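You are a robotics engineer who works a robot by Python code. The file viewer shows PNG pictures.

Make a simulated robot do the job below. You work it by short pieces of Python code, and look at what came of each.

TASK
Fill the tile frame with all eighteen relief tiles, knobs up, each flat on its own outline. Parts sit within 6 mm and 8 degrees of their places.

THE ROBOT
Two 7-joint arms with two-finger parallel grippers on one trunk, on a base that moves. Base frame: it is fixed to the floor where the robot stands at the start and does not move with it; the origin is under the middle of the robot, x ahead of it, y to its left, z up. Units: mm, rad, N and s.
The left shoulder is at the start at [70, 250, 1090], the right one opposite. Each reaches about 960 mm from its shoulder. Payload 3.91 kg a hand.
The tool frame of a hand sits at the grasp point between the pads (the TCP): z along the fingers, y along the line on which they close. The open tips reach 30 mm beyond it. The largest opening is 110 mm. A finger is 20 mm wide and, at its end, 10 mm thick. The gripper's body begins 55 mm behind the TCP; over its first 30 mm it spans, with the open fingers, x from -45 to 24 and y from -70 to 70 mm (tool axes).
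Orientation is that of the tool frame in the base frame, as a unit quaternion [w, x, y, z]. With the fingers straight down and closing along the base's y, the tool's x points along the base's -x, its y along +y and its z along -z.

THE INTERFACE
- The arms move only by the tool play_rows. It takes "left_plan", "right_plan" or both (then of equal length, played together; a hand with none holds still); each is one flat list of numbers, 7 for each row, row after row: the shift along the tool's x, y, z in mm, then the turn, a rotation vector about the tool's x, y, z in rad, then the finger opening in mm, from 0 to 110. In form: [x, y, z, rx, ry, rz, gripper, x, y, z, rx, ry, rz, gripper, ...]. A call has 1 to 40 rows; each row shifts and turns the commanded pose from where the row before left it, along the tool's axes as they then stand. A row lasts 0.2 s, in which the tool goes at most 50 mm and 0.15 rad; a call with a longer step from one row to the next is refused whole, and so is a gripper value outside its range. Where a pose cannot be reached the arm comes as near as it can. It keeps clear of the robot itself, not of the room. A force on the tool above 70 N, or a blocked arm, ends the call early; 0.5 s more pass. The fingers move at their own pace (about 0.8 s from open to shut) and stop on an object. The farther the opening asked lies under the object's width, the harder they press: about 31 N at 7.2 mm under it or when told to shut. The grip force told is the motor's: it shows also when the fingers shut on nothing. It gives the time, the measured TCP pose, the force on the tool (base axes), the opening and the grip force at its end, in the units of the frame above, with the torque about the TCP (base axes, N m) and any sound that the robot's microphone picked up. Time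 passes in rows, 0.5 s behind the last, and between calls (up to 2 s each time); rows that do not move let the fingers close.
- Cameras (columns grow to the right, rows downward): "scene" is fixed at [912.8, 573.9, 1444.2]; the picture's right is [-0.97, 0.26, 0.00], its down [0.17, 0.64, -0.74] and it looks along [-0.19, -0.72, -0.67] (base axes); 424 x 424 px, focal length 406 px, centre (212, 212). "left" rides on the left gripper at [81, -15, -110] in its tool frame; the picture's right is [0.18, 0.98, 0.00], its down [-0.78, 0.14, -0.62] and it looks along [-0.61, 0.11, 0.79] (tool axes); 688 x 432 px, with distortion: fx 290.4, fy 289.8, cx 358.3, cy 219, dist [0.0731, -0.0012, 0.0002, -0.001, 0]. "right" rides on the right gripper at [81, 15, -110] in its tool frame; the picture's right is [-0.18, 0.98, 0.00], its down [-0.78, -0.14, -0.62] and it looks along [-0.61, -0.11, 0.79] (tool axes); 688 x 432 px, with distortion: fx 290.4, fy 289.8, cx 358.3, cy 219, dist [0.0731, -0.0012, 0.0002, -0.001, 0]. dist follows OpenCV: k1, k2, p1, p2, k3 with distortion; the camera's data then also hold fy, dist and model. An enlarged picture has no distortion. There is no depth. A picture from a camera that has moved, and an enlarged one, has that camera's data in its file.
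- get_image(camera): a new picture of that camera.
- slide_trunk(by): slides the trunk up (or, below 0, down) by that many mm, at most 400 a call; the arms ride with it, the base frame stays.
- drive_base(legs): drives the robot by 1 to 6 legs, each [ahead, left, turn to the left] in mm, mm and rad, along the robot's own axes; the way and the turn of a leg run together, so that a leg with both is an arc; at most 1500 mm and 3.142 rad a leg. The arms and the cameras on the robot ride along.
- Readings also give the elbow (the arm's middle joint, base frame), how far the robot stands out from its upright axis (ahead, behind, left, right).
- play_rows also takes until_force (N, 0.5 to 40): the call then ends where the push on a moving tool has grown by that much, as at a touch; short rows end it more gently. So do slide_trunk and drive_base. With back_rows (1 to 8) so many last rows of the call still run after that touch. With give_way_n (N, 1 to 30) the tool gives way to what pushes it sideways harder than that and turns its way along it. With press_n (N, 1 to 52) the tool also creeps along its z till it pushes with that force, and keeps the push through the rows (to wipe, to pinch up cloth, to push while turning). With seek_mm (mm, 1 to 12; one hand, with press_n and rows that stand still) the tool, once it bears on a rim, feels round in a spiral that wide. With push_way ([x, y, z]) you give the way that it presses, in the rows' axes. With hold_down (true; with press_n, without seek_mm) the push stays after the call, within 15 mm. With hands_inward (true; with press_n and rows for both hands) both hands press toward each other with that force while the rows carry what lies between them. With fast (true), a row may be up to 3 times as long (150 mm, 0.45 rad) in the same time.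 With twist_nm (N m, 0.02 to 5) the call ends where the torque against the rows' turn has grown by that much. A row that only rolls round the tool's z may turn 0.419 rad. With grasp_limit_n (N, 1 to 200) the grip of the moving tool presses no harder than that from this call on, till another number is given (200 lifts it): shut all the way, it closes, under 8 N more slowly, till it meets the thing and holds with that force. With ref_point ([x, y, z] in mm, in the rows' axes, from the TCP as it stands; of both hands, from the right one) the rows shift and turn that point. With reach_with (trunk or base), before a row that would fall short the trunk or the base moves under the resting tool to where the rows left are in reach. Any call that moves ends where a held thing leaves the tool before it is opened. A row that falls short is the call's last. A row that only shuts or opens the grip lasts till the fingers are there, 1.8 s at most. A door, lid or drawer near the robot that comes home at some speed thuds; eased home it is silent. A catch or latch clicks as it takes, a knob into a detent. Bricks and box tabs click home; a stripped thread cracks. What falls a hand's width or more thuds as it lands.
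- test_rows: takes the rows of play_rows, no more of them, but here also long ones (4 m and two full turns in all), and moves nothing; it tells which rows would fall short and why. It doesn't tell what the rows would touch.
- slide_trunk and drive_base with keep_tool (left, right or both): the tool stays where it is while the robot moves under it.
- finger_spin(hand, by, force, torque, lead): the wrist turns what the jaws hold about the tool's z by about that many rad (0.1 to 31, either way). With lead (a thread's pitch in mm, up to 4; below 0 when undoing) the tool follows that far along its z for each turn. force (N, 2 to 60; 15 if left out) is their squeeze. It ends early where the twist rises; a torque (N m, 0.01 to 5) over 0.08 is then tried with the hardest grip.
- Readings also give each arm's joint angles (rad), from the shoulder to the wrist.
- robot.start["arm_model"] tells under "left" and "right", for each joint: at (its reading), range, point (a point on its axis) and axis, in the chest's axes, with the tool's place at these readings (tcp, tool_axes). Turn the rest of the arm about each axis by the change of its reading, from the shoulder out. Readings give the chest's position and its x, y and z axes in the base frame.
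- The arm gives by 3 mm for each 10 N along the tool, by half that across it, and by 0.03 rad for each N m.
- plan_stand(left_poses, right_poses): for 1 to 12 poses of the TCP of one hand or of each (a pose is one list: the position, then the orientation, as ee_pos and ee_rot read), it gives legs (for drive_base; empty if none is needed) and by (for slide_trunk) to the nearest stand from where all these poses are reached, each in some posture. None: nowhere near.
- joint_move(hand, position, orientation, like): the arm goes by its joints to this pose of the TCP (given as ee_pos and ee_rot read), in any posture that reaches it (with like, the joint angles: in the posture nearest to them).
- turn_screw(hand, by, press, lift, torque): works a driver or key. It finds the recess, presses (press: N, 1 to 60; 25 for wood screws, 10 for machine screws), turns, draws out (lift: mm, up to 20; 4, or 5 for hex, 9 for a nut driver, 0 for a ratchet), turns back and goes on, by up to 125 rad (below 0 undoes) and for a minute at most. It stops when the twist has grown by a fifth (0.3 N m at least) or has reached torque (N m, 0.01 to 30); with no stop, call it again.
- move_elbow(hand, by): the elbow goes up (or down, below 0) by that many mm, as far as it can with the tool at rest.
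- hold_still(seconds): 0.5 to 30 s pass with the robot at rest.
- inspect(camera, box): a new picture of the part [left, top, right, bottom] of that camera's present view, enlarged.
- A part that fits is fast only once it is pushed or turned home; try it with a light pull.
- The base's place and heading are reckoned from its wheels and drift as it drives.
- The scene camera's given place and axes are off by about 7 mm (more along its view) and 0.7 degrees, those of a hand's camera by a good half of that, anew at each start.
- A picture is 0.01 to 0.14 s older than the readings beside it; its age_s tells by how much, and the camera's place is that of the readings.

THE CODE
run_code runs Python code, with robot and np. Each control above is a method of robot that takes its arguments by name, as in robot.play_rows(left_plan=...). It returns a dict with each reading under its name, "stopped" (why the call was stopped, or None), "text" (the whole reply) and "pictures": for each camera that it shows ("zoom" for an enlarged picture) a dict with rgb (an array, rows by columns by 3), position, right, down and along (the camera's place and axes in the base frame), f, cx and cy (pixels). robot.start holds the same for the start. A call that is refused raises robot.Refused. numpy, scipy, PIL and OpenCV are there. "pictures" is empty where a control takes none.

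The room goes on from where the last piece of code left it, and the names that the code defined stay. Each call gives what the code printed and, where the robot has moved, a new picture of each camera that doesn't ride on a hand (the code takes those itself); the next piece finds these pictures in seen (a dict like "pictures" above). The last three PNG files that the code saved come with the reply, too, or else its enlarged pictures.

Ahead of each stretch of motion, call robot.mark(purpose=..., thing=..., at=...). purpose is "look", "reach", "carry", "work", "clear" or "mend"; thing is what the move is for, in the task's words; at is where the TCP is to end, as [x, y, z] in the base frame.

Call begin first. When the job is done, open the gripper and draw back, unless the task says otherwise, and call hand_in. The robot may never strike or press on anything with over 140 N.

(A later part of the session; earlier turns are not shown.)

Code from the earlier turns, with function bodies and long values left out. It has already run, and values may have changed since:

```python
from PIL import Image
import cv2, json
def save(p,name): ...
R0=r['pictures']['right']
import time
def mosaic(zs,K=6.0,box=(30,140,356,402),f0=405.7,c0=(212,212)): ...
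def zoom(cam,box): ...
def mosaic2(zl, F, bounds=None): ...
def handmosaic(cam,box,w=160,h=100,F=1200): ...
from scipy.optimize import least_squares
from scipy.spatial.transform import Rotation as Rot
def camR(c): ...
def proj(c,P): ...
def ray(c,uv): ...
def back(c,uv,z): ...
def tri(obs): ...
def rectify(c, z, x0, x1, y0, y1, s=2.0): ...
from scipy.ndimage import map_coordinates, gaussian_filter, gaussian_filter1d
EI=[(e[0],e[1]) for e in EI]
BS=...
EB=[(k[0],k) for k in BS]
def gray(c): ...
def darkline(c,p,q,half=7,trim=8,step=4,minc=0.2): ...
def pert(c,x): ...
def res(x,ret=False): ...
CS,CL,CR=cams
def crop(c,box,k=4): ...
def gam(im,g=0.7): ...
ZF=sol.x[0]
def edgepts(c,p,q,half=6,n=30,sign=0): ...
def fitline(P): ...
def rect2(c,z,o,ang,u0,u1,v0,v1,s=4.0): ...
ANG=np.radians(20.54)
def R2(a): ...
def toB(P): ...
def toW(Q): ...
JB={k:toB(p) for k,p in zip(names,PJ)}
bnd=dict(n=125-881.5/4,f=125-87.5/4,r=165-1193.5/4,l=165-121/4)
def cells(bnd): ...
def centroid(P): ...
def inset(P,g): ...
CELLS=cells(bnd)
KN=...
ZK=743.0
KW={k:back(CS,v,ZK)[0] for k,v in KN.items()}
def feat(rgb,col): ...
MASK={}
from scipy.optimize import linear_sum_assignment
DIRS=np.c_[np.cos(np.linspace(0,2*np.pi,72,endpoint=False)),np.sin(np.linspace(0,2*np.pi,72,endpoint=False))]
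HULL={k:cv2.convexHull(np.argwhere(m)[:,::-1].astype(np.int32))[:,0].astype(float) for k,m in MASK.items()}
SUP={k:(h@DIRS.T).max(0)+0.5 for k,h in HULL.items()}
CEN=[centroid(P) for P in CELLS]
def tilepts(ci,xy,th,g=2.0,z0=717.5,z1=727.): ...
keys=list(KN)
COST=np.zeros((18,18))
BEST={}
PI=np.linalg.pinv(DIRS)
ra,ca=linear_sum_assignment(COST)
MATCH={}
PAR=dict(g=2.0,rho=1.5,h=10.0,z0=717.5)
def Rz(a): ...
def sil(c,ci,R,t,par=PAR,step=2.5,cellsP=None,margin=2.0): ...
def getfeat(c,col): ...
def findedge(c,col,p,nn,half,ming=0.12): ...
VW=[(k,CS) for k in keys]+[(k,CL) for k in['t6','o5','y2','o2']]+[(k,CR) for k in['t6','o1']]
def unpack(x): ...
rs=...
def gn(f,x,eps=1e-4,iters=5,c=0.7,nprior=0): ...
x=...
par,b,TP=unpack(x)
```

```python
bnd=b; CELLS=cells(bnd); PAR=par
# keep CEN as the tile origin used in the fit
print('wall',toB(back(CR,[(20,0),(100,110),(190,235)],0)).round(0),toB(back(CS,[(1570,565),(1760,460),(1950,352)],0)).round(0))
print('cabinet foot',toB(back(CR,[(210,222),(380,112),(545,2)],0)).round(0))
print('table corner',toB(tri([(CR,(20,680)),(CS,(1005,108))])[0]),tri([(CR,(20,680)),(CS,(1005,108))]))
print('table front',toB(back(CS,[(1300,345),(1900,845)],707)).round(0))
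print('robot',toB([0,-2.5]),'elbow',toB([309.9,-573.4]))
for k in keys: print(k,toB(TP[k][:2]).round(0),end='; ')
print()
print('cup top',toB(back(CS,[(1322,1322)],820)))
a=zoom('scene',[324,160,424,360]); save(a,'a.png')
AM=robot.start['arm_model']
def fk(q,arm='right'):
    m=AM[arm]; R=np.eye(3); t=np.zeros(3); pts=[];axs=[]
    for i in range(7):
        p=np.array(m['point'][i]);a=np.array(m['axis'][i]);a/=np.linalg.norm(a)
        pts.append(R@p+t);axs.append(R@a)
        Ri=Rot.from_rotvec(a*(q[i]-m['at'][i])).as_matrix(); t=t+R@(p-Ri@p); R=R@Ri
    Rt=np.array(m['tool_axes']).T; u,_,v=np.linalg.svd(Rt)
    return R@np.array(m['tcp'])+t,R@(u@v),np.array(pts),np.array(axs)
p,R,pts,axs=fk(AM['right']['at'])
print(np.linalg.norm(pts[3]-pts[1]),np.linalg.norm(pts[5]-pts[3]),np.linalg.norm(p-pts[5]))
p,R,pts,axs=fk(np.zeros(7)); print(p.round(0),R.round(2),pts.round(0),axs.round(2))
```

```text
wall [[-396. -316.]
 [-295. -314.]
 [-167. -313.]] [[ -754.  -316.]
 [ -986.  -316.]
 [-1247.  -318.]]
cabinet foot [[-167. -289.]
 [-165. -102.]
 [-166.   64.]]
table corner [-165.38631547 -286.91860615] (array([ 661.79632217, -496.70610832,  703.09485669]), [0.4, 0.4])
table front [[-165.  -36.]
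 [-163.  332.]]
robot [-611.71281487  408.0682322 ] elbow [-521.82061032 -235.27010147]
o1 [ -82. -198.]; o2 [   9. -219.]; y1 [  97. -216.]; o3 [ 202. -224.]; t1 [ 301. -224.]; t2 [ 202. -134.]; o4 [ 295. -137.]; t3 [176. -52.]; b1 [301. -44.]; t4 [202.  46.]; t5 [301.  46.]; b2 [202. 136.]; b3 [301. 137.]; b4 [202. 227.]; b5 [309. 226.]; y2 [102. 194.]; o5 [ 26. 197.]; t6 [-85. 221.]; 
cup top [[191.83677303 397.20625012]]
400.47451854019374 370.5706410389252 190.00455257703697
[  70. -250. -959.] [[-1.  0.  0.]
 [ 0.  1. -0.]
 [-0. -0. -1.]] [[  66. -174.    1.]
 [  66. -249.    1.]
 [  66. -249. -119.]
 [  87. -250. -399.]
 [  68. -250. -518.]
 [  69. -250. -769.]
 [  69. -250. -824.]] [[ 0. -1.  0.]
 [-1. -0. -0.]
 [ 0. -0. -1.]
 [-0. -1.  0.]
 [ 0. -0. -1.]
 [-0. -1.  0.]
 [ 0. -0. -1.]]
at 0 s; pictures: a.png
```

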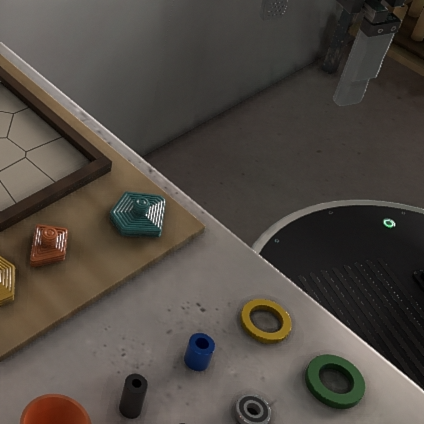

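```python
def fixS(z):
    d=dict(z)
    for k in('position','right','down','along'): d[k]=CS[k]
    return d
za=fixS(a)
rim=[(252,247),(265,229),(280,217),(300,208),(320,203),(360,200),(400,203),(423,208)]
for z in(150,200,250,300,350):
    P=back(za,rim,z); print(z,np.hypot(P[:,0],P[:,1]+2.5).round(0),np.degrees(np.arctan2(P[:,1],P[:,0])).round(0))
def Rdown(psi):
    # psi: heading (base frame) that the tool's -x points to; psi=0 is the start orientation
    return Rz(psi)@np.diag([-1.,1,-1])
def quat(R):
    q=Rot.from_matrix(R).as_quat(); return [float(q[3]),float(q[0]),float(q[1]),float(q[2])]
def qR(q): return Rot.from_quat([q[1],q[2],q[3],q[0]]).as_matrix()
poses=[[*map(float,TP[k][:2]),z,*quat(Rdown(ANG))] for k in['t1','b5','t6','o1'] for z in(762.,820.)]
r=robot.plan_stand(right_poses=poses); print(r['text'])
r=robot.plan_stand(left_poses=poses); print(r['text'])
```

```text
150 [325. 348. 365. 379. 389. 406. 421. 427.] [ -72.  -82.  -89.  -97. -104. -116. -127. -133.]
200 [304. 320. 331. 339. 345. 355. 366. 370.] [ -65.  -75.  -83.  -92.  -99. -112. -124. -131.]
250 [290. 297. 301. 304. 305. 307. 312. 314.] [ -56.  -67.  -76.  -85.  -93. -108. -121. -129.]
300 [282. 281. 278. 273. 268. 261. 259. 258.] [ -47.  -58.  -67.  -76.  -85. -101. -117. -125.]
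350 [283. 273. 263. 250. 238. 219. 208. 204.] [ -38.  -48.  -57.  -66.  -75.  -92. -110. -120.]
legs: [[225.0, -225.0, 0.0], [0.0, 0.0, 1.047]]
by: 100.0
legs: [[225.0, -300.0, 0.0], [0.0, 0.0, -1.047]]
by: 100.0
at 0 s; pictures: scene
```

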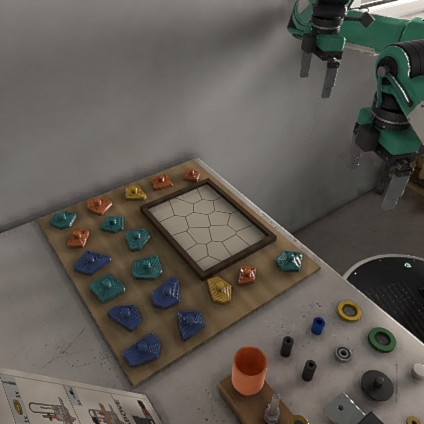

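```python
r=robot.test_rows(right_plan=[-200,50,280,0,0,0,40]); print({k:v for k,v in r.items() if k!='pictures'})
LIM=np.array(AM['right']['range'])
def swivel(pts):
    S,E,W=pts[1],pts[3],pts[5]; a=(W-S)/np.linalg.norm(W-S); e=E-S-a*((E-S)@a)
    dn=np.array([0,0,-1.]);dn-=a*(dn@a);dn/=np.linalg.norm(dn); out=np.cross(dn,a)
    return np.arctan2(e@out,e@dn)   # 0 = hanging, +90 = out to the right
def ik(p,R,q0,sw,n=60):
    q=np.array(q0,float)
    for it in range(n):
        pp,RR,pts,axs=fk(q); s=swivel(pts)
        e=np.r_[(p-pp)/300,Rot.from_matrix(R@RR.T).as_rotvec(),(sw-s)]
        if np.abs(e).max()<1e-4: return q,pts,True
        J=np.r_[np.cross(axs,pp-pts).T/300,axs.T,[[ (swivel(fk(q+1e-4*np.eye(7)[i])[2])-s)/1e-4 if i<4 else 0 for i in range(7)]]]
        dq=J.T@np.linalg.solve(J@J.T+1e-4*np.eye(7),e); q+=dq*min(1,0.3/np.abs(dq).max())
    return q,pts,False
q0=np.array(AM['right']['at']); print('swivel now',np.degrees(swivel(fk(q0)[2])),np.degrees(swivel(fk(AM['left']['at'],'left')[2])))
def stand(uc,vc,th,zc,sw,tg):
    print('stand',uc,vc,th,zc,'swivel',sw)
    th=np.radians(th)
    for nm,(u,v) in tg.items():
        p=np.r_[R2(-th)@(np.array([u,v])-[uc,vc]),770-zc]
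        q,pts,ok=ik(p,Rdown(-th),q0,np.radians(sw)); el=R2(th)@pts[3,:2]+[uc,vc]
        print('  ',nm,ok,q.round(2),'elbow',el.round(0),round(pts[3,2]+zc))
tg={k:toB(TP[k][:2]) for k in['o1','y1','t1','b5','t6']}; tg['c0']=CEN[0]; tg['c3']=CEN[3]
stand(-480,300,25,1090,50,tg); stand(-480,300,25,1090,70,tg); stand(-480,330,25,1150,40,tg)
```

```text
{'stopped': None, 'text': 'every row is in reach', 'every row is in reach': ''}
swivel now 71.41595109605933 -70.01611615884306
stand -480 300 25 1090 swivel 50
   o1 True [-0.69  0.48  1.12  2.15 -2.22  2.   -3.18] elbow [-422. -169.] 817
   y1 True [-0.37  0.84  0.81  1.71 -2.23  1.91 -3.11] elbow [-256. -211.] 848
   t1 True [ 0.51  1.05  0.    0.91 -2.28  1.7  -3.27] elbow [ -63. -163.] 927
   b5 True [ 0.87  0.63 -0.61  1.24 -2.26  1.79 -2.45] elbow [19.  6.] 891
   t6 True [ 0.19  0.76 -0.52  2.48 -2.27  2.04 -1.67] elbow [-135. -111.] 804
   c0 True [-0.64  0.5   0.9   2.34 -2.23  2.03 -2.89] elbow [-404. -167.] 808
   c3 True [-0.29  0.74  0.14  2.5  -2.28  2.04 -2.14] elbow [-259. -171.] 803
stand -480 300 25 1090 swivel 70
   o1 True [-1.    0.61  1.09  2.15 -2.02  1.73 -3.  ] elbow [-448. -230.] 910
   y1 True [-0.68  1.02  0.81  1.71 -1.98  1.68 -2.97] elbow [-270. -261.] 928
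   t1 True [ 0.58  1.19 -0.37  0.91 -1.96  1.56 -3.18] elbow [ -68. -190.] 971
   b5 True [ 1.05  0.77 -1.02  1.24 -1.97  1.61 -2.34] elbow [ 38. -27.] 952
   t6 True [ 0.52  1.   -0.92  2.48 -2.12  1.76 -1.47] elbow [ -64. -144.] 899
   c0 True [-0.93  0.69  0.91  2.34 -2.06  1.75 -2.7 ] elbow [-411. -239.] 903
   c3 True [-0.33  1.05  0.03  2.5  -2.13  1.77 -1.92] elbow [-208. -233.] 898
stand -480 330 25 1150 swivel 40
   o1 True [-0.53  0.36  1.12  2.01 -2.46  1.98 -3.44] elbow [-409.  -84.] 827
   y1 True [-0.25  0.71  0.82  1.58 -2.45  1.88 -3.32] elbow [-252. -139.] 862
   t1 True [ 0.56  0.95  0.12  0.71 -2.47  1.59 -3.43] elbow [ -50. -106.] 967
   b5 True [ 0.71  0.55 -0.38  1.2  -2.46  1.77 -2.6 ] elbow [-11.  48.] 904
   t6 True [-0.14  0.61 -0.27  2.42 -2.55  2.   -2.02] elbow [-245.  -83.] 820
   c0 True [-0.52  0.32  0.92  2.21 -2.48  2.   -3.19] elbow [-415.  -69.] 819
   c3 True [-0.42  0.48  0.27  2.41 -2.54  2.   -2.5 ] elbow [-348.  -91.] 820
at 0 s; pictures: scene
```

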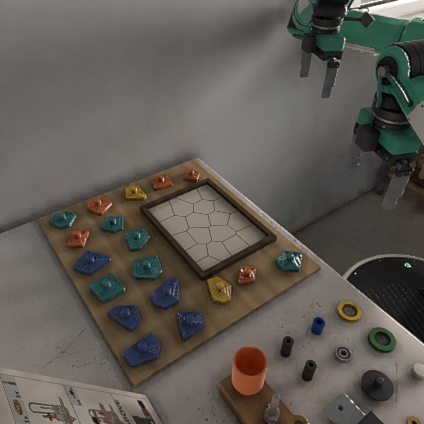

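```python
def stand(uc,vc,th,zc,sws,tg):
    print('stand',uc,vc,th,zc)
    th=np.radians(th)
    for nm,(u,v) in tg.items():
        p=np.r_[R2(-th)@(np.array([u,v])-[uc,vc]),775-zc]; s=''
        for sw in sws:
            q,pts,ok=ik(p,Rdown(-th-np.pi/2),q0,np.radians(sw)); el=R2(th)@pts[3,:2]+[uc,vc]
            s+=' | %d %s el %s %d'%(ok,q[:6].round(1),el.round(0),pts[3,2]+zc)
        print('  ',nm,s)
stand(-485,350,35,1130,(45,70),tg); stand(-485,320,30,1150,(45,70),tg); stand(-485,360,45,1130,(45,70),tg); stand(-485,300,30,1190,(35,70),tg)
b=zoom('left',[344,0,688,216]); save(b,'b.png')
```

```text
stand -485 350 35 1130
   o1  | 1 [-0.7  0.3  1.4  2.  -2.3  2. ] el [-402.  -62.] 836 | 1 [-1.   0.4  1.2  2.  -2.1  1.7] el [-446. -132.] 940
   y1  | 1 [-0.5  0.7  1.2  1.5 -2.4  1.9] el [-248. -118.] 869 | 1 [-0.9  0.8  1.1  1.5 -2.   1.6] el [-272. -178.] 958
   t1  | 1 [ 0.2  1.1  0.5  0.7 -2.4  1.6] el [-43. -86.] 964 | 1 [ 0.   1.2  0.2  0.7 -2.   1.5] el [ -50. -114.] 1005
   b5  | 1 [ 0.5  0.8 -0.1  1.4 -2.4  1.8] el [-3. 42.] 887 | 1 [ 0.6  1.  -0.6  1.4 -2.   1.6] el [23. -9.] 967
   t6  | 1 [-0.5  0.6  0.1  2.5 -2.5  2. ] el [-264.  -71.] 822 | 1 [-0.5  1.  -0.   2.5 -2.3  1.7] el [-168. -138.] 924
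   c0  | 1 [-0.7  0.2  1.2  2.2 -2.4  2. ] el [-411.  -41.] 823 | 1 [-1.   0.4  1.1  2.2 -2.1  1.7] el [-441. -129.] 932
   c3  | 1 [-0.6  0.4  0.7  2.5 -2.4  2. ] el [-367.  -55.] 819 | 1 [-0.9  0.7  0.6  2.5 -2.3  1.7] el [-325. -158.] 925
stand -485 320 30 1150
   o1  | 1 [-0.6  0.3  1.2  2.  -2.4  1.9] el [-417.  -95.] 844 | 1 [-1.   0.5  1.1  2.  -2.1  1.6] el [-451. -176.] 949
   y1  | 1 [-0.4  0.7  0.9  1.6 -2.4  1.9] el [-257. -151.] 876 | 1 [-0.7  0.9  0.9  1.6 -2.   1.6] el [-274. -217.] 966
   t1  | 1 [ 0.4  1.   0.3  0.8 -2.4  1.6] el [ -54. -117.] 967 | 1 [ 0.3  1.2 -0.1  0.8 -2.   1.5] el [ -59. -148.] 1011
   b5  | 1 [ 0.7  0.7 -0.4  1.3 -2.4  1.8] el [-1. 31.] 910 | 1 [ 0.8  0.9 -0.9  1.3 -2.   1.5] el [ 28. -14.] 983
   t6  | 1 [-0.2  0.7 -0.2  2.5 -2.5  2. ] el [-221.  -99.] 838 | 1 [ 0.   1.  -0.6  2.5 -2.3  1.7] el [-117. -147.] 939
   c0  | 1 [-0.6  0.3  1.   2.2 -2.4  2. ] el [-421.  -82.] 836 | 1 [-1.   0.5  0.9  2.2 -2.2  1.7] el [-434. -179.] 943
   c3  | 1 [-0.5  0.5  0.4  2.4 -2.5  2. ] el [-341. -110.] 837 | 1 [-0.7  0.9  0.3  2.4 -2.3  1.7] el [-274. -202.] 939
stand -485 360 45 1130
   o1  | 1 [-0.7  0.2  1.6  1.9 -2.3  1.9] el [-383.  -20.] 843 | 1 [-1.1  0.2  1.4  1.9 -2.   1.7] el [-433.  -80.] 944
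   y1  | 1 [-0.7  0.6  1.4  1.5 -2.4  1.8] el [-236.  -78.] 876 | 1 [-1.   0.6  1.3  1.5 -2.   1.6] el [-264. -133.] 962
   t1  | 1 [-0.3  1.1  1.   0.7 -2.4  1.6] el [-28. -53.] 972 | 1 [-0.6  1.2  0.8  0.7 -2.   1.5] el [-36. -78.] 1009
   b5  | 1 [ 0.1  0.8  0.3  1.5 -2.4  1.9] el [-7. 55.] 876 | 1 [ 0.1  1.1 -0.   1.5 -2.   1.6] el [17. -2.] 961
   t6  | 1 [-0.7  0.3  0.5  2.6 -2.5  2. ] el [-328.  -23.] 827 | 1 [-0.9  0.7  0.4  2.6 -2.4  1.7] el [-242. -112.] 924
   c0  | 1 [-0.7  0.1  1.5  2.1 -2.4  2. ] el [-400.   10.] 826 | 1 [-1.1  0.2  1.3  2.1 -2.1  1.7] el [-442.  -69.] 934
   c3  | 1 [-0.7  0.1  1.   2.5 -2.4  2. ] el [-395.   17.] 819 | 1 [-1.   0.3  0.9  2.5 -2.3  1.7] el [-377.  -94.] 925
stand -485 300 30 1190
   o1  | 1 [-0.5  0.2  1.2  2.  -2.6  2. ] el [-402.  -56.] 843 | 1 [-0.9  0.4  1.   2.  -2.2  1.6] el [-452. -184.] 972
   y1  | 1 [-0.3  0.6  0.9  1.6 -2.6  1.9] el [-250. -122.] 873 | 1 [-0.7  0.9  0.8  1.6 -2.1  1.5] el [-273. -227.] 988
   t1  | 1 [ 0.4  0.9  0.4  0.8 -2.6  1.6] el [ -51. -108.] 975 | 1 [ 0.3  1.1 -0.2  0.8 -2.   1.4] el [ -57. -156.] 1032
   b5  | 1 [ 0.6  0.5 -0.2  1.2 -2.6  1.7] el [-15.  53.] 919 | 1 [ 0.8  0.8 -0.9  1.2 -2.1  1.5] el [ 29. -12.] 1008
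   t6  | 1 [-0.2  0.5 -0.2  2.4 -2.7  1.9] el [-261.  -83.] 846 | 1 [ 0.1  1.  -0.8  2.4 -2.4  1.6] el [-104. -149.] 967
   c0  | 1 [-0.5  0.2  1.   2.2 -2.6  2. ] el [-417.  -38.] 839 | 1 [-0.9  0.5  0.8  2.2 -2.3  1.6] el [-432. -190.] 968
   c3  | 1 [-0.5  0.3  0.3  2.4 -2.7  1.9] el [-366.  -79.] 847 | 1 [-0.6  0.9  0.1  2.4 -2.4  1.6] el [-259. -212.] 967
at 0 s; pictures: b.png
```

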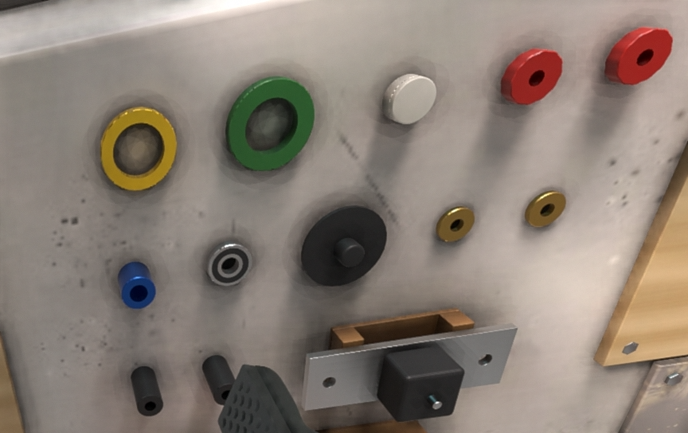

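```python
goal=toW(np.array([-486.,320.])); hgoal=ANG+np.radians(28)
def arc(leg):
    t=leg[2]; return R2(t/2)@np.array(leg[:2])*(np.sin(t/2)/(t/2))
p=np.array([0,-2.5]);h=-0.001
l1=[45,17,0.4]; p=p+R2(h)@arc(l1); h+=l1[2]
t=hgoal-h; d=R2(-t/2)@R2(-h)@(goal-p)/(np.sin(t/2)/(t/2)); l2=[float(d[0]),float(d[1]),float(t)]
print(goal,hgoal,l1,l2)
pp=np.array([0,-2.5]);hh=-0.001
for l in(l1,l2):
    for f in(.25,.5,.75,1):
        c=pp+R2(hh)@arc(np.array(l)*f); print(toB(c).round(0),toB(c+R2(hh+l[2]*f)@[310,-571]).round(0),end=' ; ')
    pp=pp+R2(hh)@arc(l);hh+=l[2]
hand=goal+R2(hgoal)@[428,-259]
robot.mark(purpose='reach',thing='relief tiles',at=[float(hand[0]),float(hand[1]),1133.])
r=robot.drive_base(legs=[l1,l2]); print(r['text'])
if r['stopped'] is None:
    r=robot.slide_trunk(by=80); print(r['text'])
```

```text
[148.62066026 -40.86176073] 0.8471828189180476 [45, 17, 0.4] [51.042260297827966, -115.84418799247423, 0.44818281891804757]
[-600.  409.] [-447. -223.] ; [-588.  411.] [-372. -202.] ; [-576.  414.] [-301. -175.] ; [-565.  418.] [-232. -140.] ; [-549.  390.] [-156. -127.] ; [-531.  364.] [ -82. -106.] ; [-510.  341.] [-11. -76.] ; [-486.  320.] [ 56. -39.] ; t: 3.0
left_ee_pos: [393.4, 395.8, 1030.0]
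left_ee_rot: [-0.001, -0.414, 0.91, -0.001]
left_wrist_force: [0.5, -0.3, 0.5]
left_wrist_torque: [-0.01, -0.01, 0.0]
left_opening: 109.9
left_gripper_force: 0.0
left_joint angles: [1.463, 0.515, -1.079, 1.969, 1.655, -2.012, 1.449]
left_elbow: [104.1, 564.0, 1060.8]
right_ee_pos: [626.8, 111.0, 1053.4]
right_ee_rot: [0.0, -0.415, 0.91, 0.0]
right_wrist_force: [-0.1, 0.3, -0.2]
right_wrist_torque: [0.01, 0.01, -0.05]
right_opening: 109.9
right_gripper_force: 0.0
right_joint angles: [1.491, 0.976, -0.986, 2.199, -1.288, 2.011, -1.869]
right_elbow: [783.6, -182.6, 1081.0]
trunk travel left (down, up): [-525.0, 415.0]
robot x, y, heading: [152.5, -34.3, 0.853]
stands out: [534.0, 290.0, 511.0, 653.0]
chest position: [151.5, -36.0, 1090.8]
chest axes: [[0.6574, 0.7535, -0.0031], [-0.7535, 0.6574, 0.0003], [0.0023, 0.0021, 1.0]]
t: 4.6
left_ee_pos: [395.7, 397.8, 1106.8]
left_ee_rot: [-0.002, -0.413, 0.911, 0.0]
left_wrist_force: [-0.1, -0.4, -0.6]
left_wrist_torque: [0.0, 0.01, -0.01]
left_opening: 109.9
left_gripper_force: 0.1
left_joint angles: [1.47, 0.515, -1.082, 1.967, 1.66, -2.011, 1.449]
left_elbow: [103.8, 563.1, 1138.6]
right_ee_pos: [627.7, 111.4, 1131.9]
right_ee_rot: [-0.001, -0.413, 0.911, 0.0]
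right_wrist_force: [0.0, 0.9, -0.3]
right_wrist_torque: [0.01, 0.03, -0.01]
right_opening: 109.9
right_gripper_force: 0.0
right_joint angles: [1.499, 0.977, -0.991, 2.197, -1.283, 2.009, -1.869]
right_elbow: [782.7, -181.3, 1162.0]
trunk travel left (down, up): [-605.0, 335.0]
robot x, y, heading: [152.4, -34.3, 0.851]
stands out: [536.0, 290.0, 511.0, 653.0]
chest position: [151.8, -36.9, 1167.4]
chest axes: [[0.658, 0.753, -0.0039], [-0.753, 0.658, 0.0007], [0.0031, 0.0025, 1.0]]
at 5 s; pictures: scene
```

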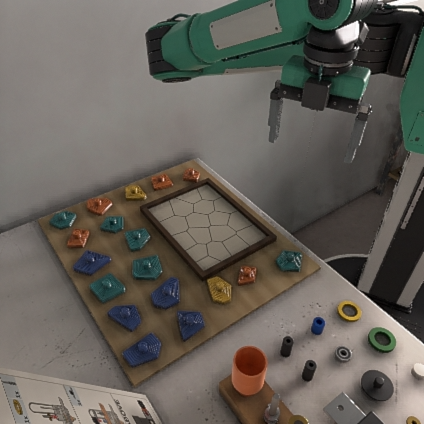

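```python
ST=r
t0=time.time()
V1=handmosaic('right',[0,0,688,290],w=240,h=150,F=800); print(time.time()-t0)
save(V1,'a.png')
r=robot.get_image(camera='right'); print(r.keys()); print({k:v for k,v in r['pictures']['right'].items() if k!='rgb'})
```

```text
15.411193370819092
dict_keys(['stopped', 'text', 'taken', 'pictures'])
{'position': array([ 564. ,   59.2, 1241.8]), 'right': array([-0.6237,  0.7816,  0.0018]), 'down': array([0.618 , 0.4918, 0.6134]), 'along': array([ 0.4785,  0.3837, -0.7898]), 'f': 290.4, 'cx': 358.3, 'cy': 219.0, 'fy': 289.8, 'dist': array([ 0.0731, -0.0012,  0.0002, -0.001 ,  0.    ]), 'model': 'radial', 'age_s': 0.1}
at 5 s; pictures: a.png
```

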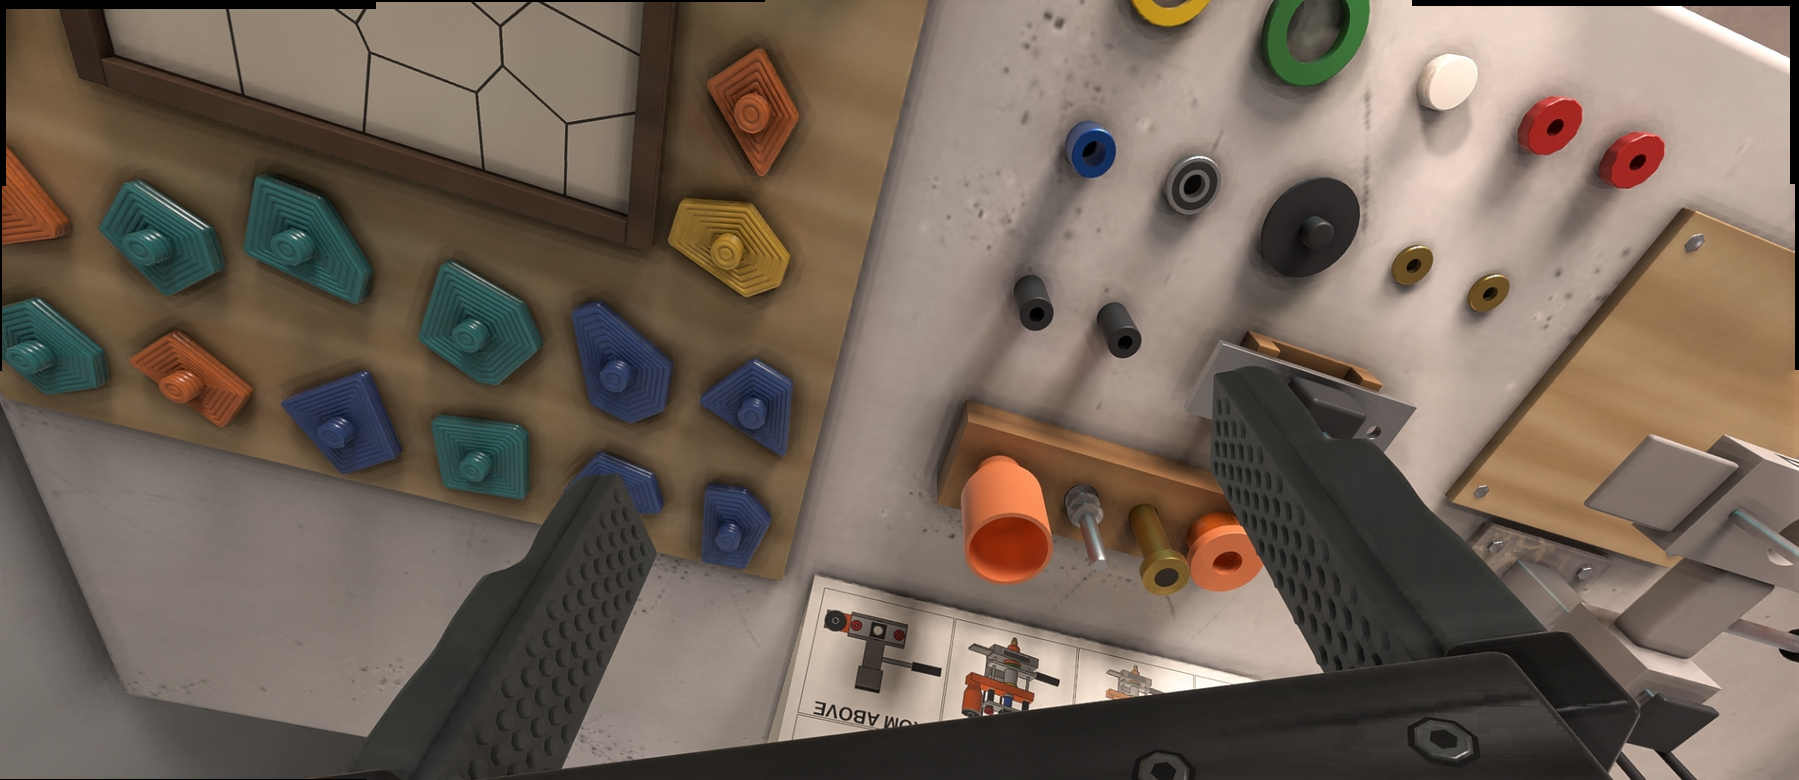

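```python
def toolpose(r,h='right'): return qR(r[h+'_ee_rot']),np.array(r[h+'_ee_pos'])
for (Rt,pt),c in((toolpose(robot.start),R0),(toolpose(ST),V1)):
    print((Rt.T@(c['position']-pt)).round(2),(camR(c)@Rt).round(4).tolist())
Rt,pt=toolpose(robot.start)
NOMR=camR(R0)@Rt; NOMP=np.array([81.4,14.6,-109.])
NOMP=(Rt.T@(R0['position']-pt)+toolpose(ST)[0].T@(V1['position']-toolpose(ST)[1]))/2
FL=handmosaic('right',[140,165,270,300],w=120,h=75,F=1500); FR=handmosaic('right',[445,125,590,265],w=120,h=75,F=1500)
def intool(c,x=np.zeros(6)):
    d=dict(c); d['position']=NOMP; d['right'],d['down'],d['along']=NOMR; return pert(d,x)
def rectpad(c,y,s=14):
    zz,xx=np.mgrid[0:int(75*s),0:int(40*s)]
    P=np.c_[(xx.ravel()+.5)/s-20,np.full(xx.size,y),40-(zz.ravel()+.5)/s]
    q=proj(c,P).astype(np.float32); im=cv2.remap(c['rgb'],q[:,0].reshape(xx.shape),q[:,1].reshape(xx.shape),cv2.INTER_CUBIC)
    im=(np.clip(im/110.,0,1)*255).astype(np.uint8)
    for x in(-10,0,10): cv2.line(im,(int((x+20)*s),0),(int((x+20)*s),im.shape[0]),(255,0,0),1)
    for z in(30,0): cv2.line(im,(0,int((40-z)*s)),(im.shape[1],int((40-z)*s)),(255,0,0),1)
    return im
Image.fromarray(np.hstack([rectpad(intool(FL),-55),rectpad(intool(FR),55)])).save('a.png')
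Image.fromarray(gam(FL['rgb'],.6)).save('b.png');Image.fromarray(gam(FR['rgb'],.6)).save('c.png')
```

```text
[  81.4   14.1 -108.5] [[-0.1787, 0.9839, -0.0001], [-0.776, -0.1411, -0.6148], [-0.6049, -0.1098, 0.7887]]
[  81.44   13.6  -109.74] [[-0.1768, 0.9842, -0.0013], [-0.776, -0.1402, -0.6149], [-0.6054, -0.1077, 0.7886]]
at 5 s; pictures: a.png, b.png, c.png
```

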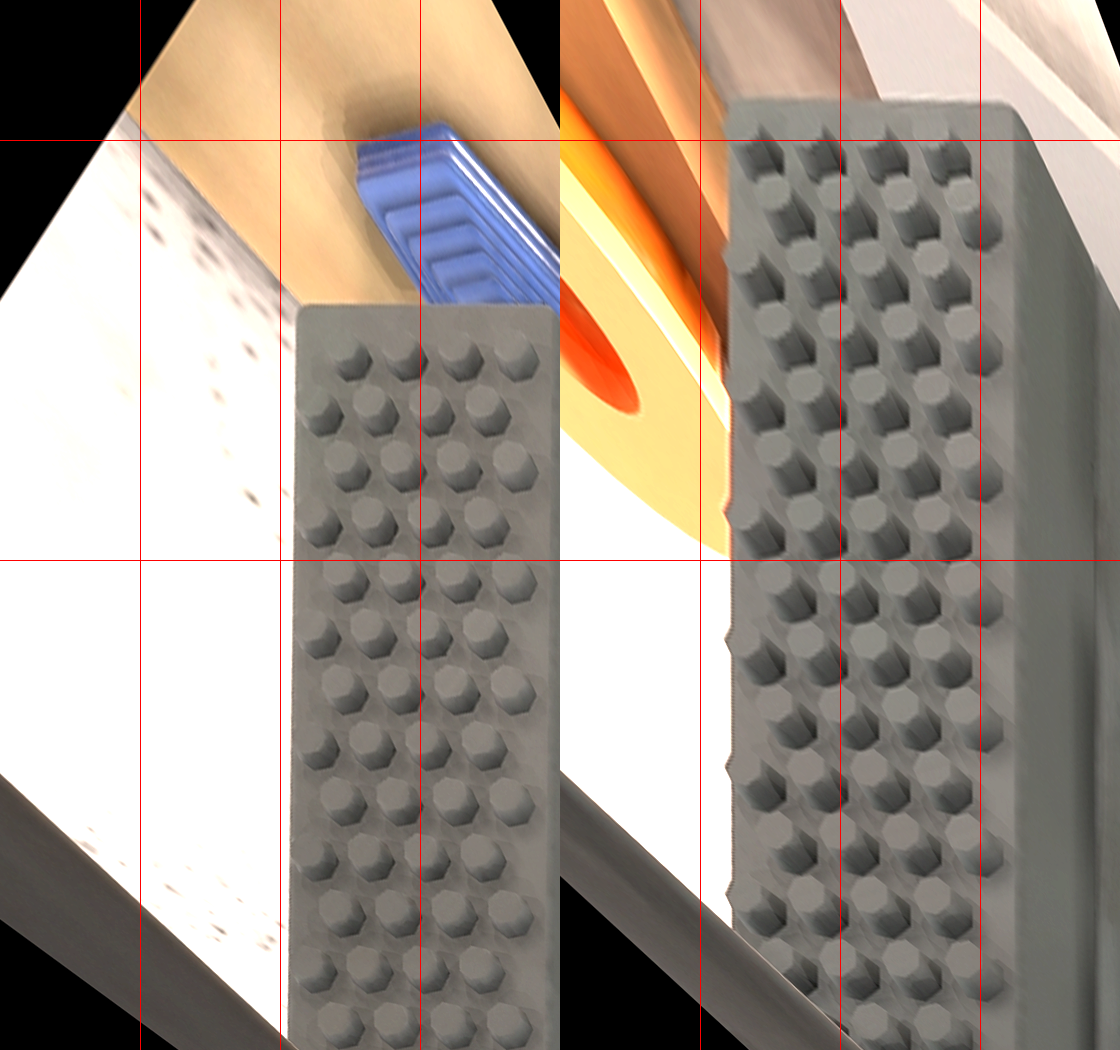

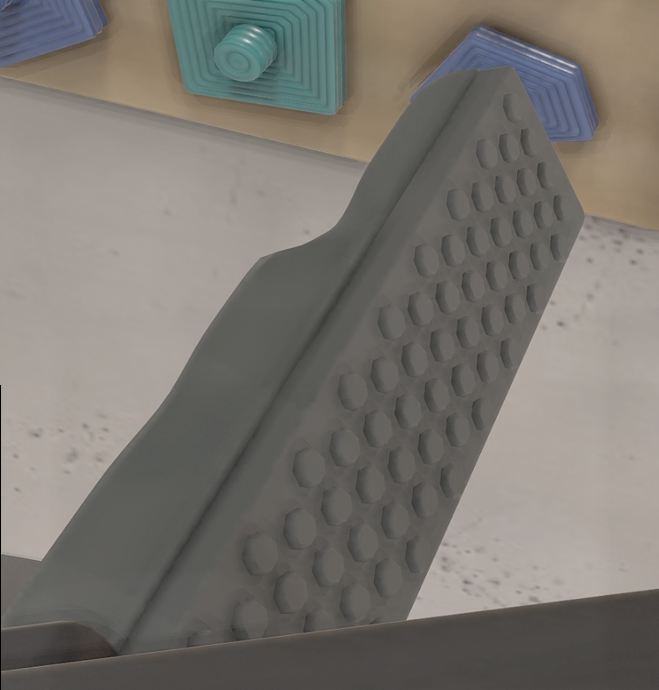

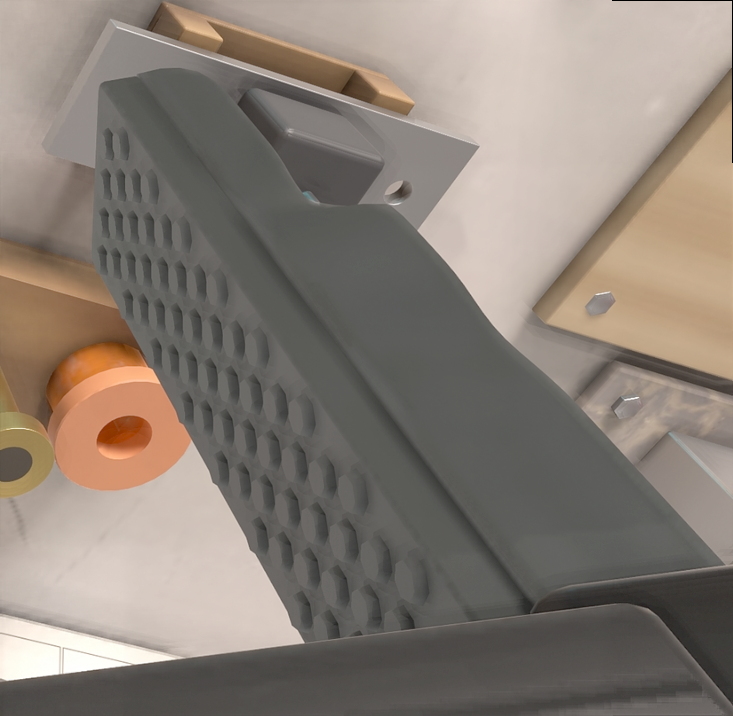

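```python
def linesW():
    J=dict(JB); out=[]
    for k in BS:
        a=JB[k[0]];d=JB[k]-a;ax=0 if k[1] in'nf' else 1
        J[k]=a+d*(bnd[k[1]]-a[ax])/d[ax]
    X=[];D=[]
    for a,b in EI+EB:
        p,q=toW(J[a]),toW(J[b]);L=np.linalg.norm(q-p);d=(q-p)/L
        for t in np.linspace(2.5,L-2.5,max(2,int((L-5)/2))): X.append(np.r_[p+d*t,ZF]);D.append(np.r_[d,0])
    return np.array(X),np.array(D)
LX,LD=linesW()
def normals(c,X,D):
    p=proj(c,X); dd=proj(c,X+D*0.5)-p; dd/=np.linalg.norm(dd,axis=1)[:,None]; nn=np.c_[dd[:,1],-dd[:,0]]
    sc=np.abs(((proj(c,X+0.5*np.c_[-D[:,1],D[:,0],D[:,2]*0])-p)*nn).sum(1))*2   # px per mm across
    return p,nn,sc
def inimg(c,p,m=3):
    H,W=c['rgb'].shape[:2]; return (p[:,0]>m)&(p[:,1]>m)&(p[:,0]<W-m)&(p[:,1]<H-m)
def sample(F,p,nn,ss,ks=(-1.5,0,1.5)):
    tt=np.c_[-nn[:,1],nn[:,0]];v=0
    for k in ks:
        q=p[:,None]+ss[...,None]*nn[:,None]+k*tt[:,None]; v=v+map_coordinates(F,[q[...,1],q[...,0]],order=1,mode='nearest')/len(ks)
    return v
def finddark(c,X,D,half):
    p,nn,sc=normals(c,X,D); ds=0.05; s=np.arange(-half-1.5,half+1.5+.001,ds)
    v=sample(gray(c),p,nn,s[None]*sc[:,None]); v=gaussian_filter1d(v,0.2/ds,axis=1); k=int(1.3/ds)
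    a,b,m=v[:,:-2*k],v[:,2*k:],v[:,k:-k]; score=(np.minimum(a,b)-m)/(np.maximum(a,b)+5); s=s[k:-k]
    i=score.argmax(1); ar=np.arange(len(p)); ok=(score[ar,i]>0.3)&(np.minimum(a,b)[ar,i]>60)&inimg(c,p,8)
    off=np.zeros(len(p))
    for j in np.where(ok)[0]:
        seg=v[j,i[j]:i[j]+2*k+1]; bg=np.linspace(seg[0],seg[-1],len(seg)); dep=1-seg/bg; w=np.clip(dep-dep.max()*0.4,0,None)
        off[j]=s[i[j]]+((np.arange(len(seg))-k)*ds)@w/w.sum()
    return p+nn*(off*sc)[:,None],ok
def rectW(c,cen,z,half=11,s=12):
    n=int(2*half*s); vv,uu=np.mgrid[0:n,0:n]
    P=np.c_[cen[0]+half-(vv.ravel()+.5)/s,cen[1]+half-(uu.ravel()+.5)/s,np.full(n*n,z)]
    q=proj(c,P).astype(np.float32); return cv2.remap(c['rgb'],q[:,0].reshape(n,n),q[:,1].reshape(n,n),cv2.INTER_CUBIC)
def locate_lines(c,halves=(12,6,3,1.5)):
    for half in halves:
        q,ok=finddark(c,LX,LD,half)
        def f(x):
            cc=pert(c,x); p,nn,sc=normals(cc,LX[ok],LD[ok]); return np.r_[((q[ok]-p)*nn).sum(1)/sc/0.1,x[:3]/10,x[3:]/(0.003 if half>4 else 0.02)]
        x,r,H=gn(f,np.zeros(6),eps=1e-5,iters=3,c=1,nprior=6); c=pert(c,x)
        print(half,ok.sum(),np.median(np.abs(r[:-6]))*0.1,x.round(4))
    return c
C1=locate_lines(V1)
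print(C1['position']-V1['position'],Rot.from_matrix(camR(C1).T@camR(V1)).as_rotvec())
rows=[]
for c in(CS,C1):
    rows.append(np.hstack([gam(rectW(c,TP[k],ZK)) for k in['o5','y2','b2','t4','t3','o4','b5']]))
Image.fromarray(np.vstack(rows)).save('a.png')
```

```text
12 162 0.016778252990477166 [-2.1321e+00 -2.6445e+00 -5.0750e+00  6.0000e-03 -1.4000e-03 -1.0900e-02]
6 182 0.014537320251452924 [-0.1257 -0.0968 -0.0132  0.0002 -0.0002  0.    ]
3 182 0.014628656395709422 [-0.0335 -0.0197 -0.0067  0.     -0.0001  0.    ]
1.5 182 0.014626171318581177 [-0.0013 -0.0009 -0.0003  0.     -0.      0.    ]
[-2.29267871 -2.76181068 -5.09522343] [ 0.0062065  -0.00166803 -0.01091616]
at 5 s; pictures: a.png
```

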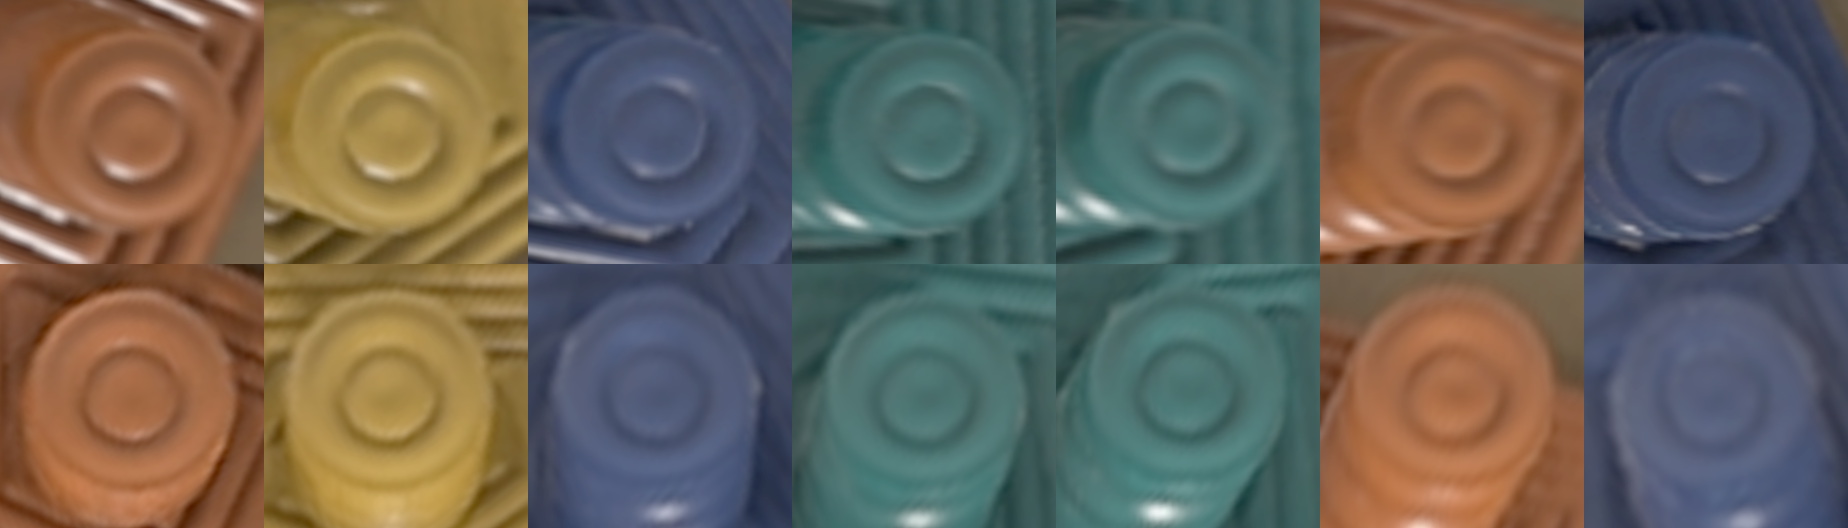

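```python
def findknob(c,P,search=2.5,r0=4.1):
    s=12;half=10; im=np.log(rectW(c,P,P[2],half,s).astype(np.float32).sum(2)+10); im=gaussian_filter(im,1.5)
    an=np.linspace(0,2*np.pi,48,endpoint=False); cs=np.c_[np.cos(an),np.sin(an)]
    g=np.arange(-search,search+.01,0.125); G=np.stack(np.meshgrid(g,g,indexing='ij'),-1).reshape(-1,2)
    def S(cen,r):
        q=cen[:,None]+r*cs[None]; return map_coordinates(im,[(half-q[...,0])*s-.5,(half-q[...,1])*s-.5],order=1,mode='nearest')
    d=np.minimum(S(G,r0-1.1),S(G,r0+1.1))-S(G,r0); sc=np.clip(d,-0.05,0.12).mean(1); c0=G[sc.argmax()]
    rr=np.arange(r0-0.9,r0+0.91,0.05); v=np.array([S(c0[None],r)[0] for r in rr]).T
    i=v.argmin(1); ok=(i>1)&(i<len(rr)-2); R=rr[i]
    if ok.sum()<24: return None,0,0
    A=np.c_[cs,np.ones(48)][ok]; y=R[ok]; w=np.ones(len(y))
    for _ in range(6):
        x=np.linalg.lstsq(A*w[:,None],y*w,rcond=None)[0]; e=y-A@x; w=1/np.sqrt(1+(e/0.12)**2)
    return np.r_[P[:2]+c0+x[:2],P[2]],sc.max(),x[2]
KO={k:[] for k in keys}
vs=dict(S=(CS,keys),L=(CL,['t6','o5','y2','o2','o1','y1']),R=(CR,['t6','o1','o5']),C=(C1,['o5','y2','b4','b5','b2','t4','t5','b1','t3','t2','o4','t1']))
for nm,(c,ks) in vs.items():
    for k in ks:
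        P,sc,r=findknob(c,np.r_[TP[k][:2],ZK])
        if P is not None and sc>0.015: KO[k].append((c,proj(c,P)[0],nm,round(sc,3),round(r,2),(P[:2]-TP[k][:2]).round(1)))
for k in keys:
    s=''
    if len(KO[k])>1:
        P,e=tri([o[:2] for o in KO[k]]); s=f'{(P[:2]-TP[k][:2]).round(2)} z {P[2]:.2f} {e}'
    ci=MATCH[k]
    print(k,s,'cen',(R2(TP[k][2])@(centroid(inset(CELLS[ci],1))-CEN[ci])).round(2),[(o[2],float(o[3]),float(o[4]),o[5].tolist()) for o in KO[k]])
```

```text
o1 [-0.64  0.21] z 743.62 [0.1, 0.1, 0.0] cen [0.01 0.03] [('S', 0.07599999755620956, 3.82, [-0.9, -0.8]), ('L', 0.05900000035762787, 3.86, [-0.2, -0.4]), ('R', 0.11400000005960464, 3.89, [-0.1, -0.0])]
o2 [-0.61  0.3 ] z 743.67 [0.0, 0.0] cen [ 0.01 -0.11] [('S', 0.09099999815225601, 3.88, [-0.7, -0.6]), ('L', 0.08900000154972076, 3.85, [0.1, -0.5])]
y1 [-0.09  0.07] z 743.67 [0.1, 0.1] cen [ 0.01 -0.04] [('S', 0.0949999988079071, 3.91, [-0.1, -0.9]), ('L', 0.09000000357627869, 3.84, [0.7, -0.6])]
o3  cen [ 0.01 -0.  ] [('S', 0.08399999886751175, 3.84, [-0.1, -1.1])]
t1 [-0.48 -0.01] z 743.74 [0.2, 0.2] cen [ 0. -0.] [('S', 0.06400000303983688, 3.88, [-0.2, -1.2]), ('C', 0.07800000160932541, 3.84, [0.0, -0.3])]
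t2 [-0.61  0.12] z 743.71 [0.2, 0.2] cen [-0.02  0.02] [('S', 0.08100000023841858, 3.94, [-0.5, -0.9]), ('C', 0.10700000077486038, 3.88, [-0.2, -0.1])]
o4 [-0.82  0.18] z 743.69 [0.0, 0.0] cen [0.03 0.  ] [('S', 0.0860000029206276, 3.82, [-0.7, -0.6]), ('C', 0.10400000214576721, 3.88, [-0.2, -0.1])]
t3 [-0.2   0.34] z 743.87 [0.1, 0.1] cen [-0.23 -0.02] [('S', 0.07800000160932541, 3.88, [-0.1, -0.8]), ('C', 0.11900000274181366, 3.87, [0.3, 0.1])]
b1 [-0.52  0.34] z 743.58 [0.1, 0.1] cen [0.29 0.17] [('S', 0.07400000095367432, 3.85, [-0.4, -0.4]), ('C', 0.06800000369548798, 3.79, [-0.1, 0.3])]
t4 [-0.72  0.01] z 743.67 [0.1, 0.1] cen [ 0.01 -0.01] [('S', 0.08399999886751175, 3.88, [-0.7, -0.7]), ('C', 0.11599999666213989, 3.89, [-0.4, -0.1])]
t5 [-0.94 -0.03] z 743.56 [0.1, 0.1] cen [-0.2  0. ] [('S', 0.09000000357627869, 3.86, [-0.8, -0.6]), ('C', 0.09099999815225601, 3.84, [-0.5, -0.1])]
b2 [-0.55  0.37] z 743.44 [0.1, 0.1] cen [0.1  0.15] [('S', 0.08299999684095383, 3.86, [-0.6, 0.1]), ('C', 0.10400000214576721, 3.91, [-0.2, 0.3])]
b3  cen [-0.21 -0.14] [('S', 0.07999999821186066, 3.81, [-0.9, -0.4])]
b4 [-0.93  0.18] z 743.74 [0.0, 0.0] cen [-0.4  -0.08] [('S', 0.08699999749660492, 3.85, [-1.1, -0.3]), ('C', 0.09000000357627869, 4.06, [-0.5, 0.2])]
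b5 [-0.92  0.17] z 743.47 [0.0, 0.0] cen [-0.3   0.13] [('S', 0.08500000089406967, 3.82, [-1.0, -0.1]), ('C', 0.06199999898672104, 4.0, [-0.5, 0.2])]
y2 [-0.56  0.63] z 743.47 [0.1, 0.0, 0.1] cen [-0.04  0.08] [('S', 0.10999999940395355, 3.88, [-0.7, 0.3]), ('L', 0.10499999672174454, 3.87, [-0.2, 0.6]), ('C', 0.11999999731779099, 3.87, [-0.3, 0.6])]
o5 [-0.51  0.07] z 743.63 [0.1, 0.1, 0.1, 0.1] cen [-0.2  -0.07] [('S', 0.10899999737739563, 3.89, [-0.8, -0.4]), ('L', 0.1080000028014183, 3.89, [-0.2, -0.0]), ('R', 0.08500000089406967, 3.93, [0.1, 0.5]), ('C', 0.11999999731779099, 3.89, [-0.3, 0.0])]
t6 [-0.65 -0.07] z 743.65 [0.1, 0.0, 0.1] cen [ 0.02 -0.01] [('S', 0.10700000077486038, 3.96, [-1.1, -0.5]), ('L', 0.11599999666213989, 3.89, [-0.4, -0.2]), ('R', 0.09099999815225601, 3.93, [-0.2, 0.3])]
at 5 s; pictures: none, as the robot has not moved
```

```python
ZK=743.65; HK=ZK-PAR['z0']
KP={}
for k in keys:
    KP[k]=back(CS,KO[k][0][1],ZK)[0]
    if len(KO[k])>1: KP[k]=np.r_[tri([o[:2] for o in KO[k]])[0][:2],ZK]
print('cup rim',tri([(CS,(1322,1322)),(C1,(1008,548))]))
def yawof(R): return np.arctan2(-R[1,0],-R[0,0])      # psi
def smooth(t): return t*t*(3-2*t)
def torows(cur,poses,grips):
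    R,p=cur; rows=[]
    for (R1,p1),g in zip(poses,grips):
        rows+= [*(R.T@(p1-p)),*Rot.from_matrix(R.T@R1).as_rotvec(),g]; R,p=R1,p1
    return [float(x) for x in rows]
def timed(P,psi,vmax=42.,wmax=0.14,acc=16.,vend=None,vlim=None):
    """P dense Nx3 path, psi dense yaw; returns sampled indices (float) with bounded step and acceleration"""
    ds=np.maximum(np.linalg.norm(np.diff(P,axis=0),axis=1),np.abs(np.diff(psi))*vmax/wmax)+1e-9
    s=np.r_[0,np.cumsum(ds)]; v=np.full(len(s),vmax) if vlim is None else np.minimum(vlim,vmax).astype(float)
    v[0]=0.5; v[-1]=0.5 if vend is None else vend
    for i in range(1,len(s)): v[i]=min(v[i],np.sqrt(v[i-1]**2+2*acc*ds[i-1]))
    for i in range(len(s)-2,-1,-1): v[i]=min(v[i],np.sqrt(v[i+1]**2+2*acc*ds[i]))
    t=np.r_[0,np.cumsum(2*ds/(v[1:]+v[:-1]))]; n=max(1,int(np.ceil(t[-1])))
    return np.interp(np.arange(1,n+1)*t[-1]/n,t,np.arange(len(s)))
def posesof(P,psi,idx,R0=None):
    out=[];n=len(P)-1
    tilt=Rot.from_matrix(R0@Rdown(psi[0]).T).as_rotvec() if R0 is not None else np.zeros(3)
    for i in idx:
        out.append((Rot.from_rotvec(tilt*(1-i/n)).as_matrix()@Rdown(np.interp(i,np.arange(n+1),psi)),np.array([np.interp(i,np.arange(n+1),P[:,k]) for k in range(3)])))
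    return out
LOG=[]
def play(rows,**kw):
    global ST
    r=robot.play_rows(right_plan=rows,**kw); ST=r; LOG.append({k:v for k,v in r.items() if k!='pictures'})
    R,p=toolpose(r)
    print('t',r['t'],'stop',r['stopped'],'p',p,'phi %.1f'%((np.degrees(yawof(R)-ANG)+360)%360-180),'tilt',(R[:2,2]*1000).round(1),'F',r['right_wrist_force'],'open',r['right_opening'],r['right_gripper_force'],'elbow',toB(r['right_elbow']).round(0),r['right_elbow'][2],'q',r['right_joint angles'])
    extra=[l for l in r['text'].split('\n') if l.split(':')[0] not in robot.start]
    if extra: print(extra)
    return r
def psi_of(phi): return np.radians(phi-180)+ANG
CMD=toolpose(ST)
tgt=np.r_[KP['t6'][:2],835.]
t=np.linspace(0,1,200); P=CMD[1]+(tgt-CMD[1])*np.c_[1-(1-t)**1.5,1-(1-t)**1.5,t]; psi=yawof(CMD[0])+(psi_of(130)-yawof(CMD[0]))*t
idx=timed(P,psi); PS=posesof(P,psi,idx,CMD[0]); rows=torows(CMD,PS,np.linspace(110,36,len(PS)+1)[1:])
print(len(PS),np.degrees(psi[[0,-1]]),robot.test_rows(right_plan=rows)['text'])
```

```text
cup rim (array([758.75911026, 274.56507636, 830.50193152]), [0.2, 0.2])
13 [ 48.77417651 -29.46      ] right hand would fall short: row 7, 8, 9, 10 (row 7: joint 4 at its end (1 is at the shoulder); short by 15.0 mm and 0.052 rad; the last pose is in reach with the trunk moved by 50.0 mm; with reach_with the robot looks for a place from which the rows are in reach)
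at 5 s; pictures: scene
```

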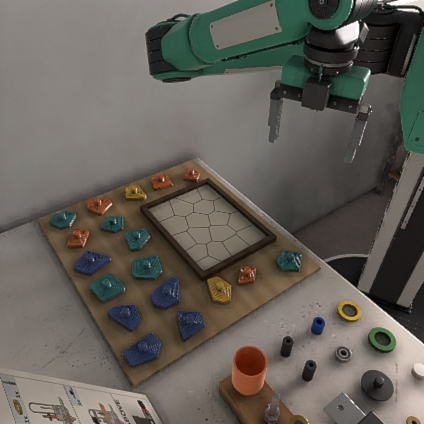

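```python
tgt=np.r_[KP['t6'][:2],815.]
t=np.linspace(0,1,200); P=CMD[1]+(tgt-CMD[1])*np.c_[t**2,t**2,t]; psi=yawof(CMD[0])+(psi_of(130)-yawof(CMD[0]))*t
idx=timed(P,psi); PS=posesof(P,psi,idx,CMD[0]); rows=torows(CMD,PS,np.linspace(110,36,len(PS)+1)[1:])
tx=robot.test_rows(right_plan=rows)['text']; print(len(PS),tx)
if tx.startswith('every'):
    robot.mark(purpose='reach',thing='teal relief tile',at=[float(tgt[0]),float(tgt[1]),762.])
    play(rows); CMD=PS[-1]; print(CMD[1])
    ST2=ST; V2=handmosaic('right',[60,0,660,300],w=220,h=138,F=900); save(V2,'a.png')
```

```text
13 every row is in reach
t 8.4 stop None p [557.8   5.9 818.7] phi 130.3 tilt [0.5 1.9] F [-0.3, 0.2, -0.4] open 35.8 0.1 elbow [ -22. -136.] 1086.0 q [0.956, 1.246, -1.566, 2.503, -2.159, 1.395, -0.469]
["right joints allow a turn about the tool's z of: [3.491, -2.618]"]
[558.20456528   6.96239956 815.        ]
at 8 s; pictures: scene, a.png
```

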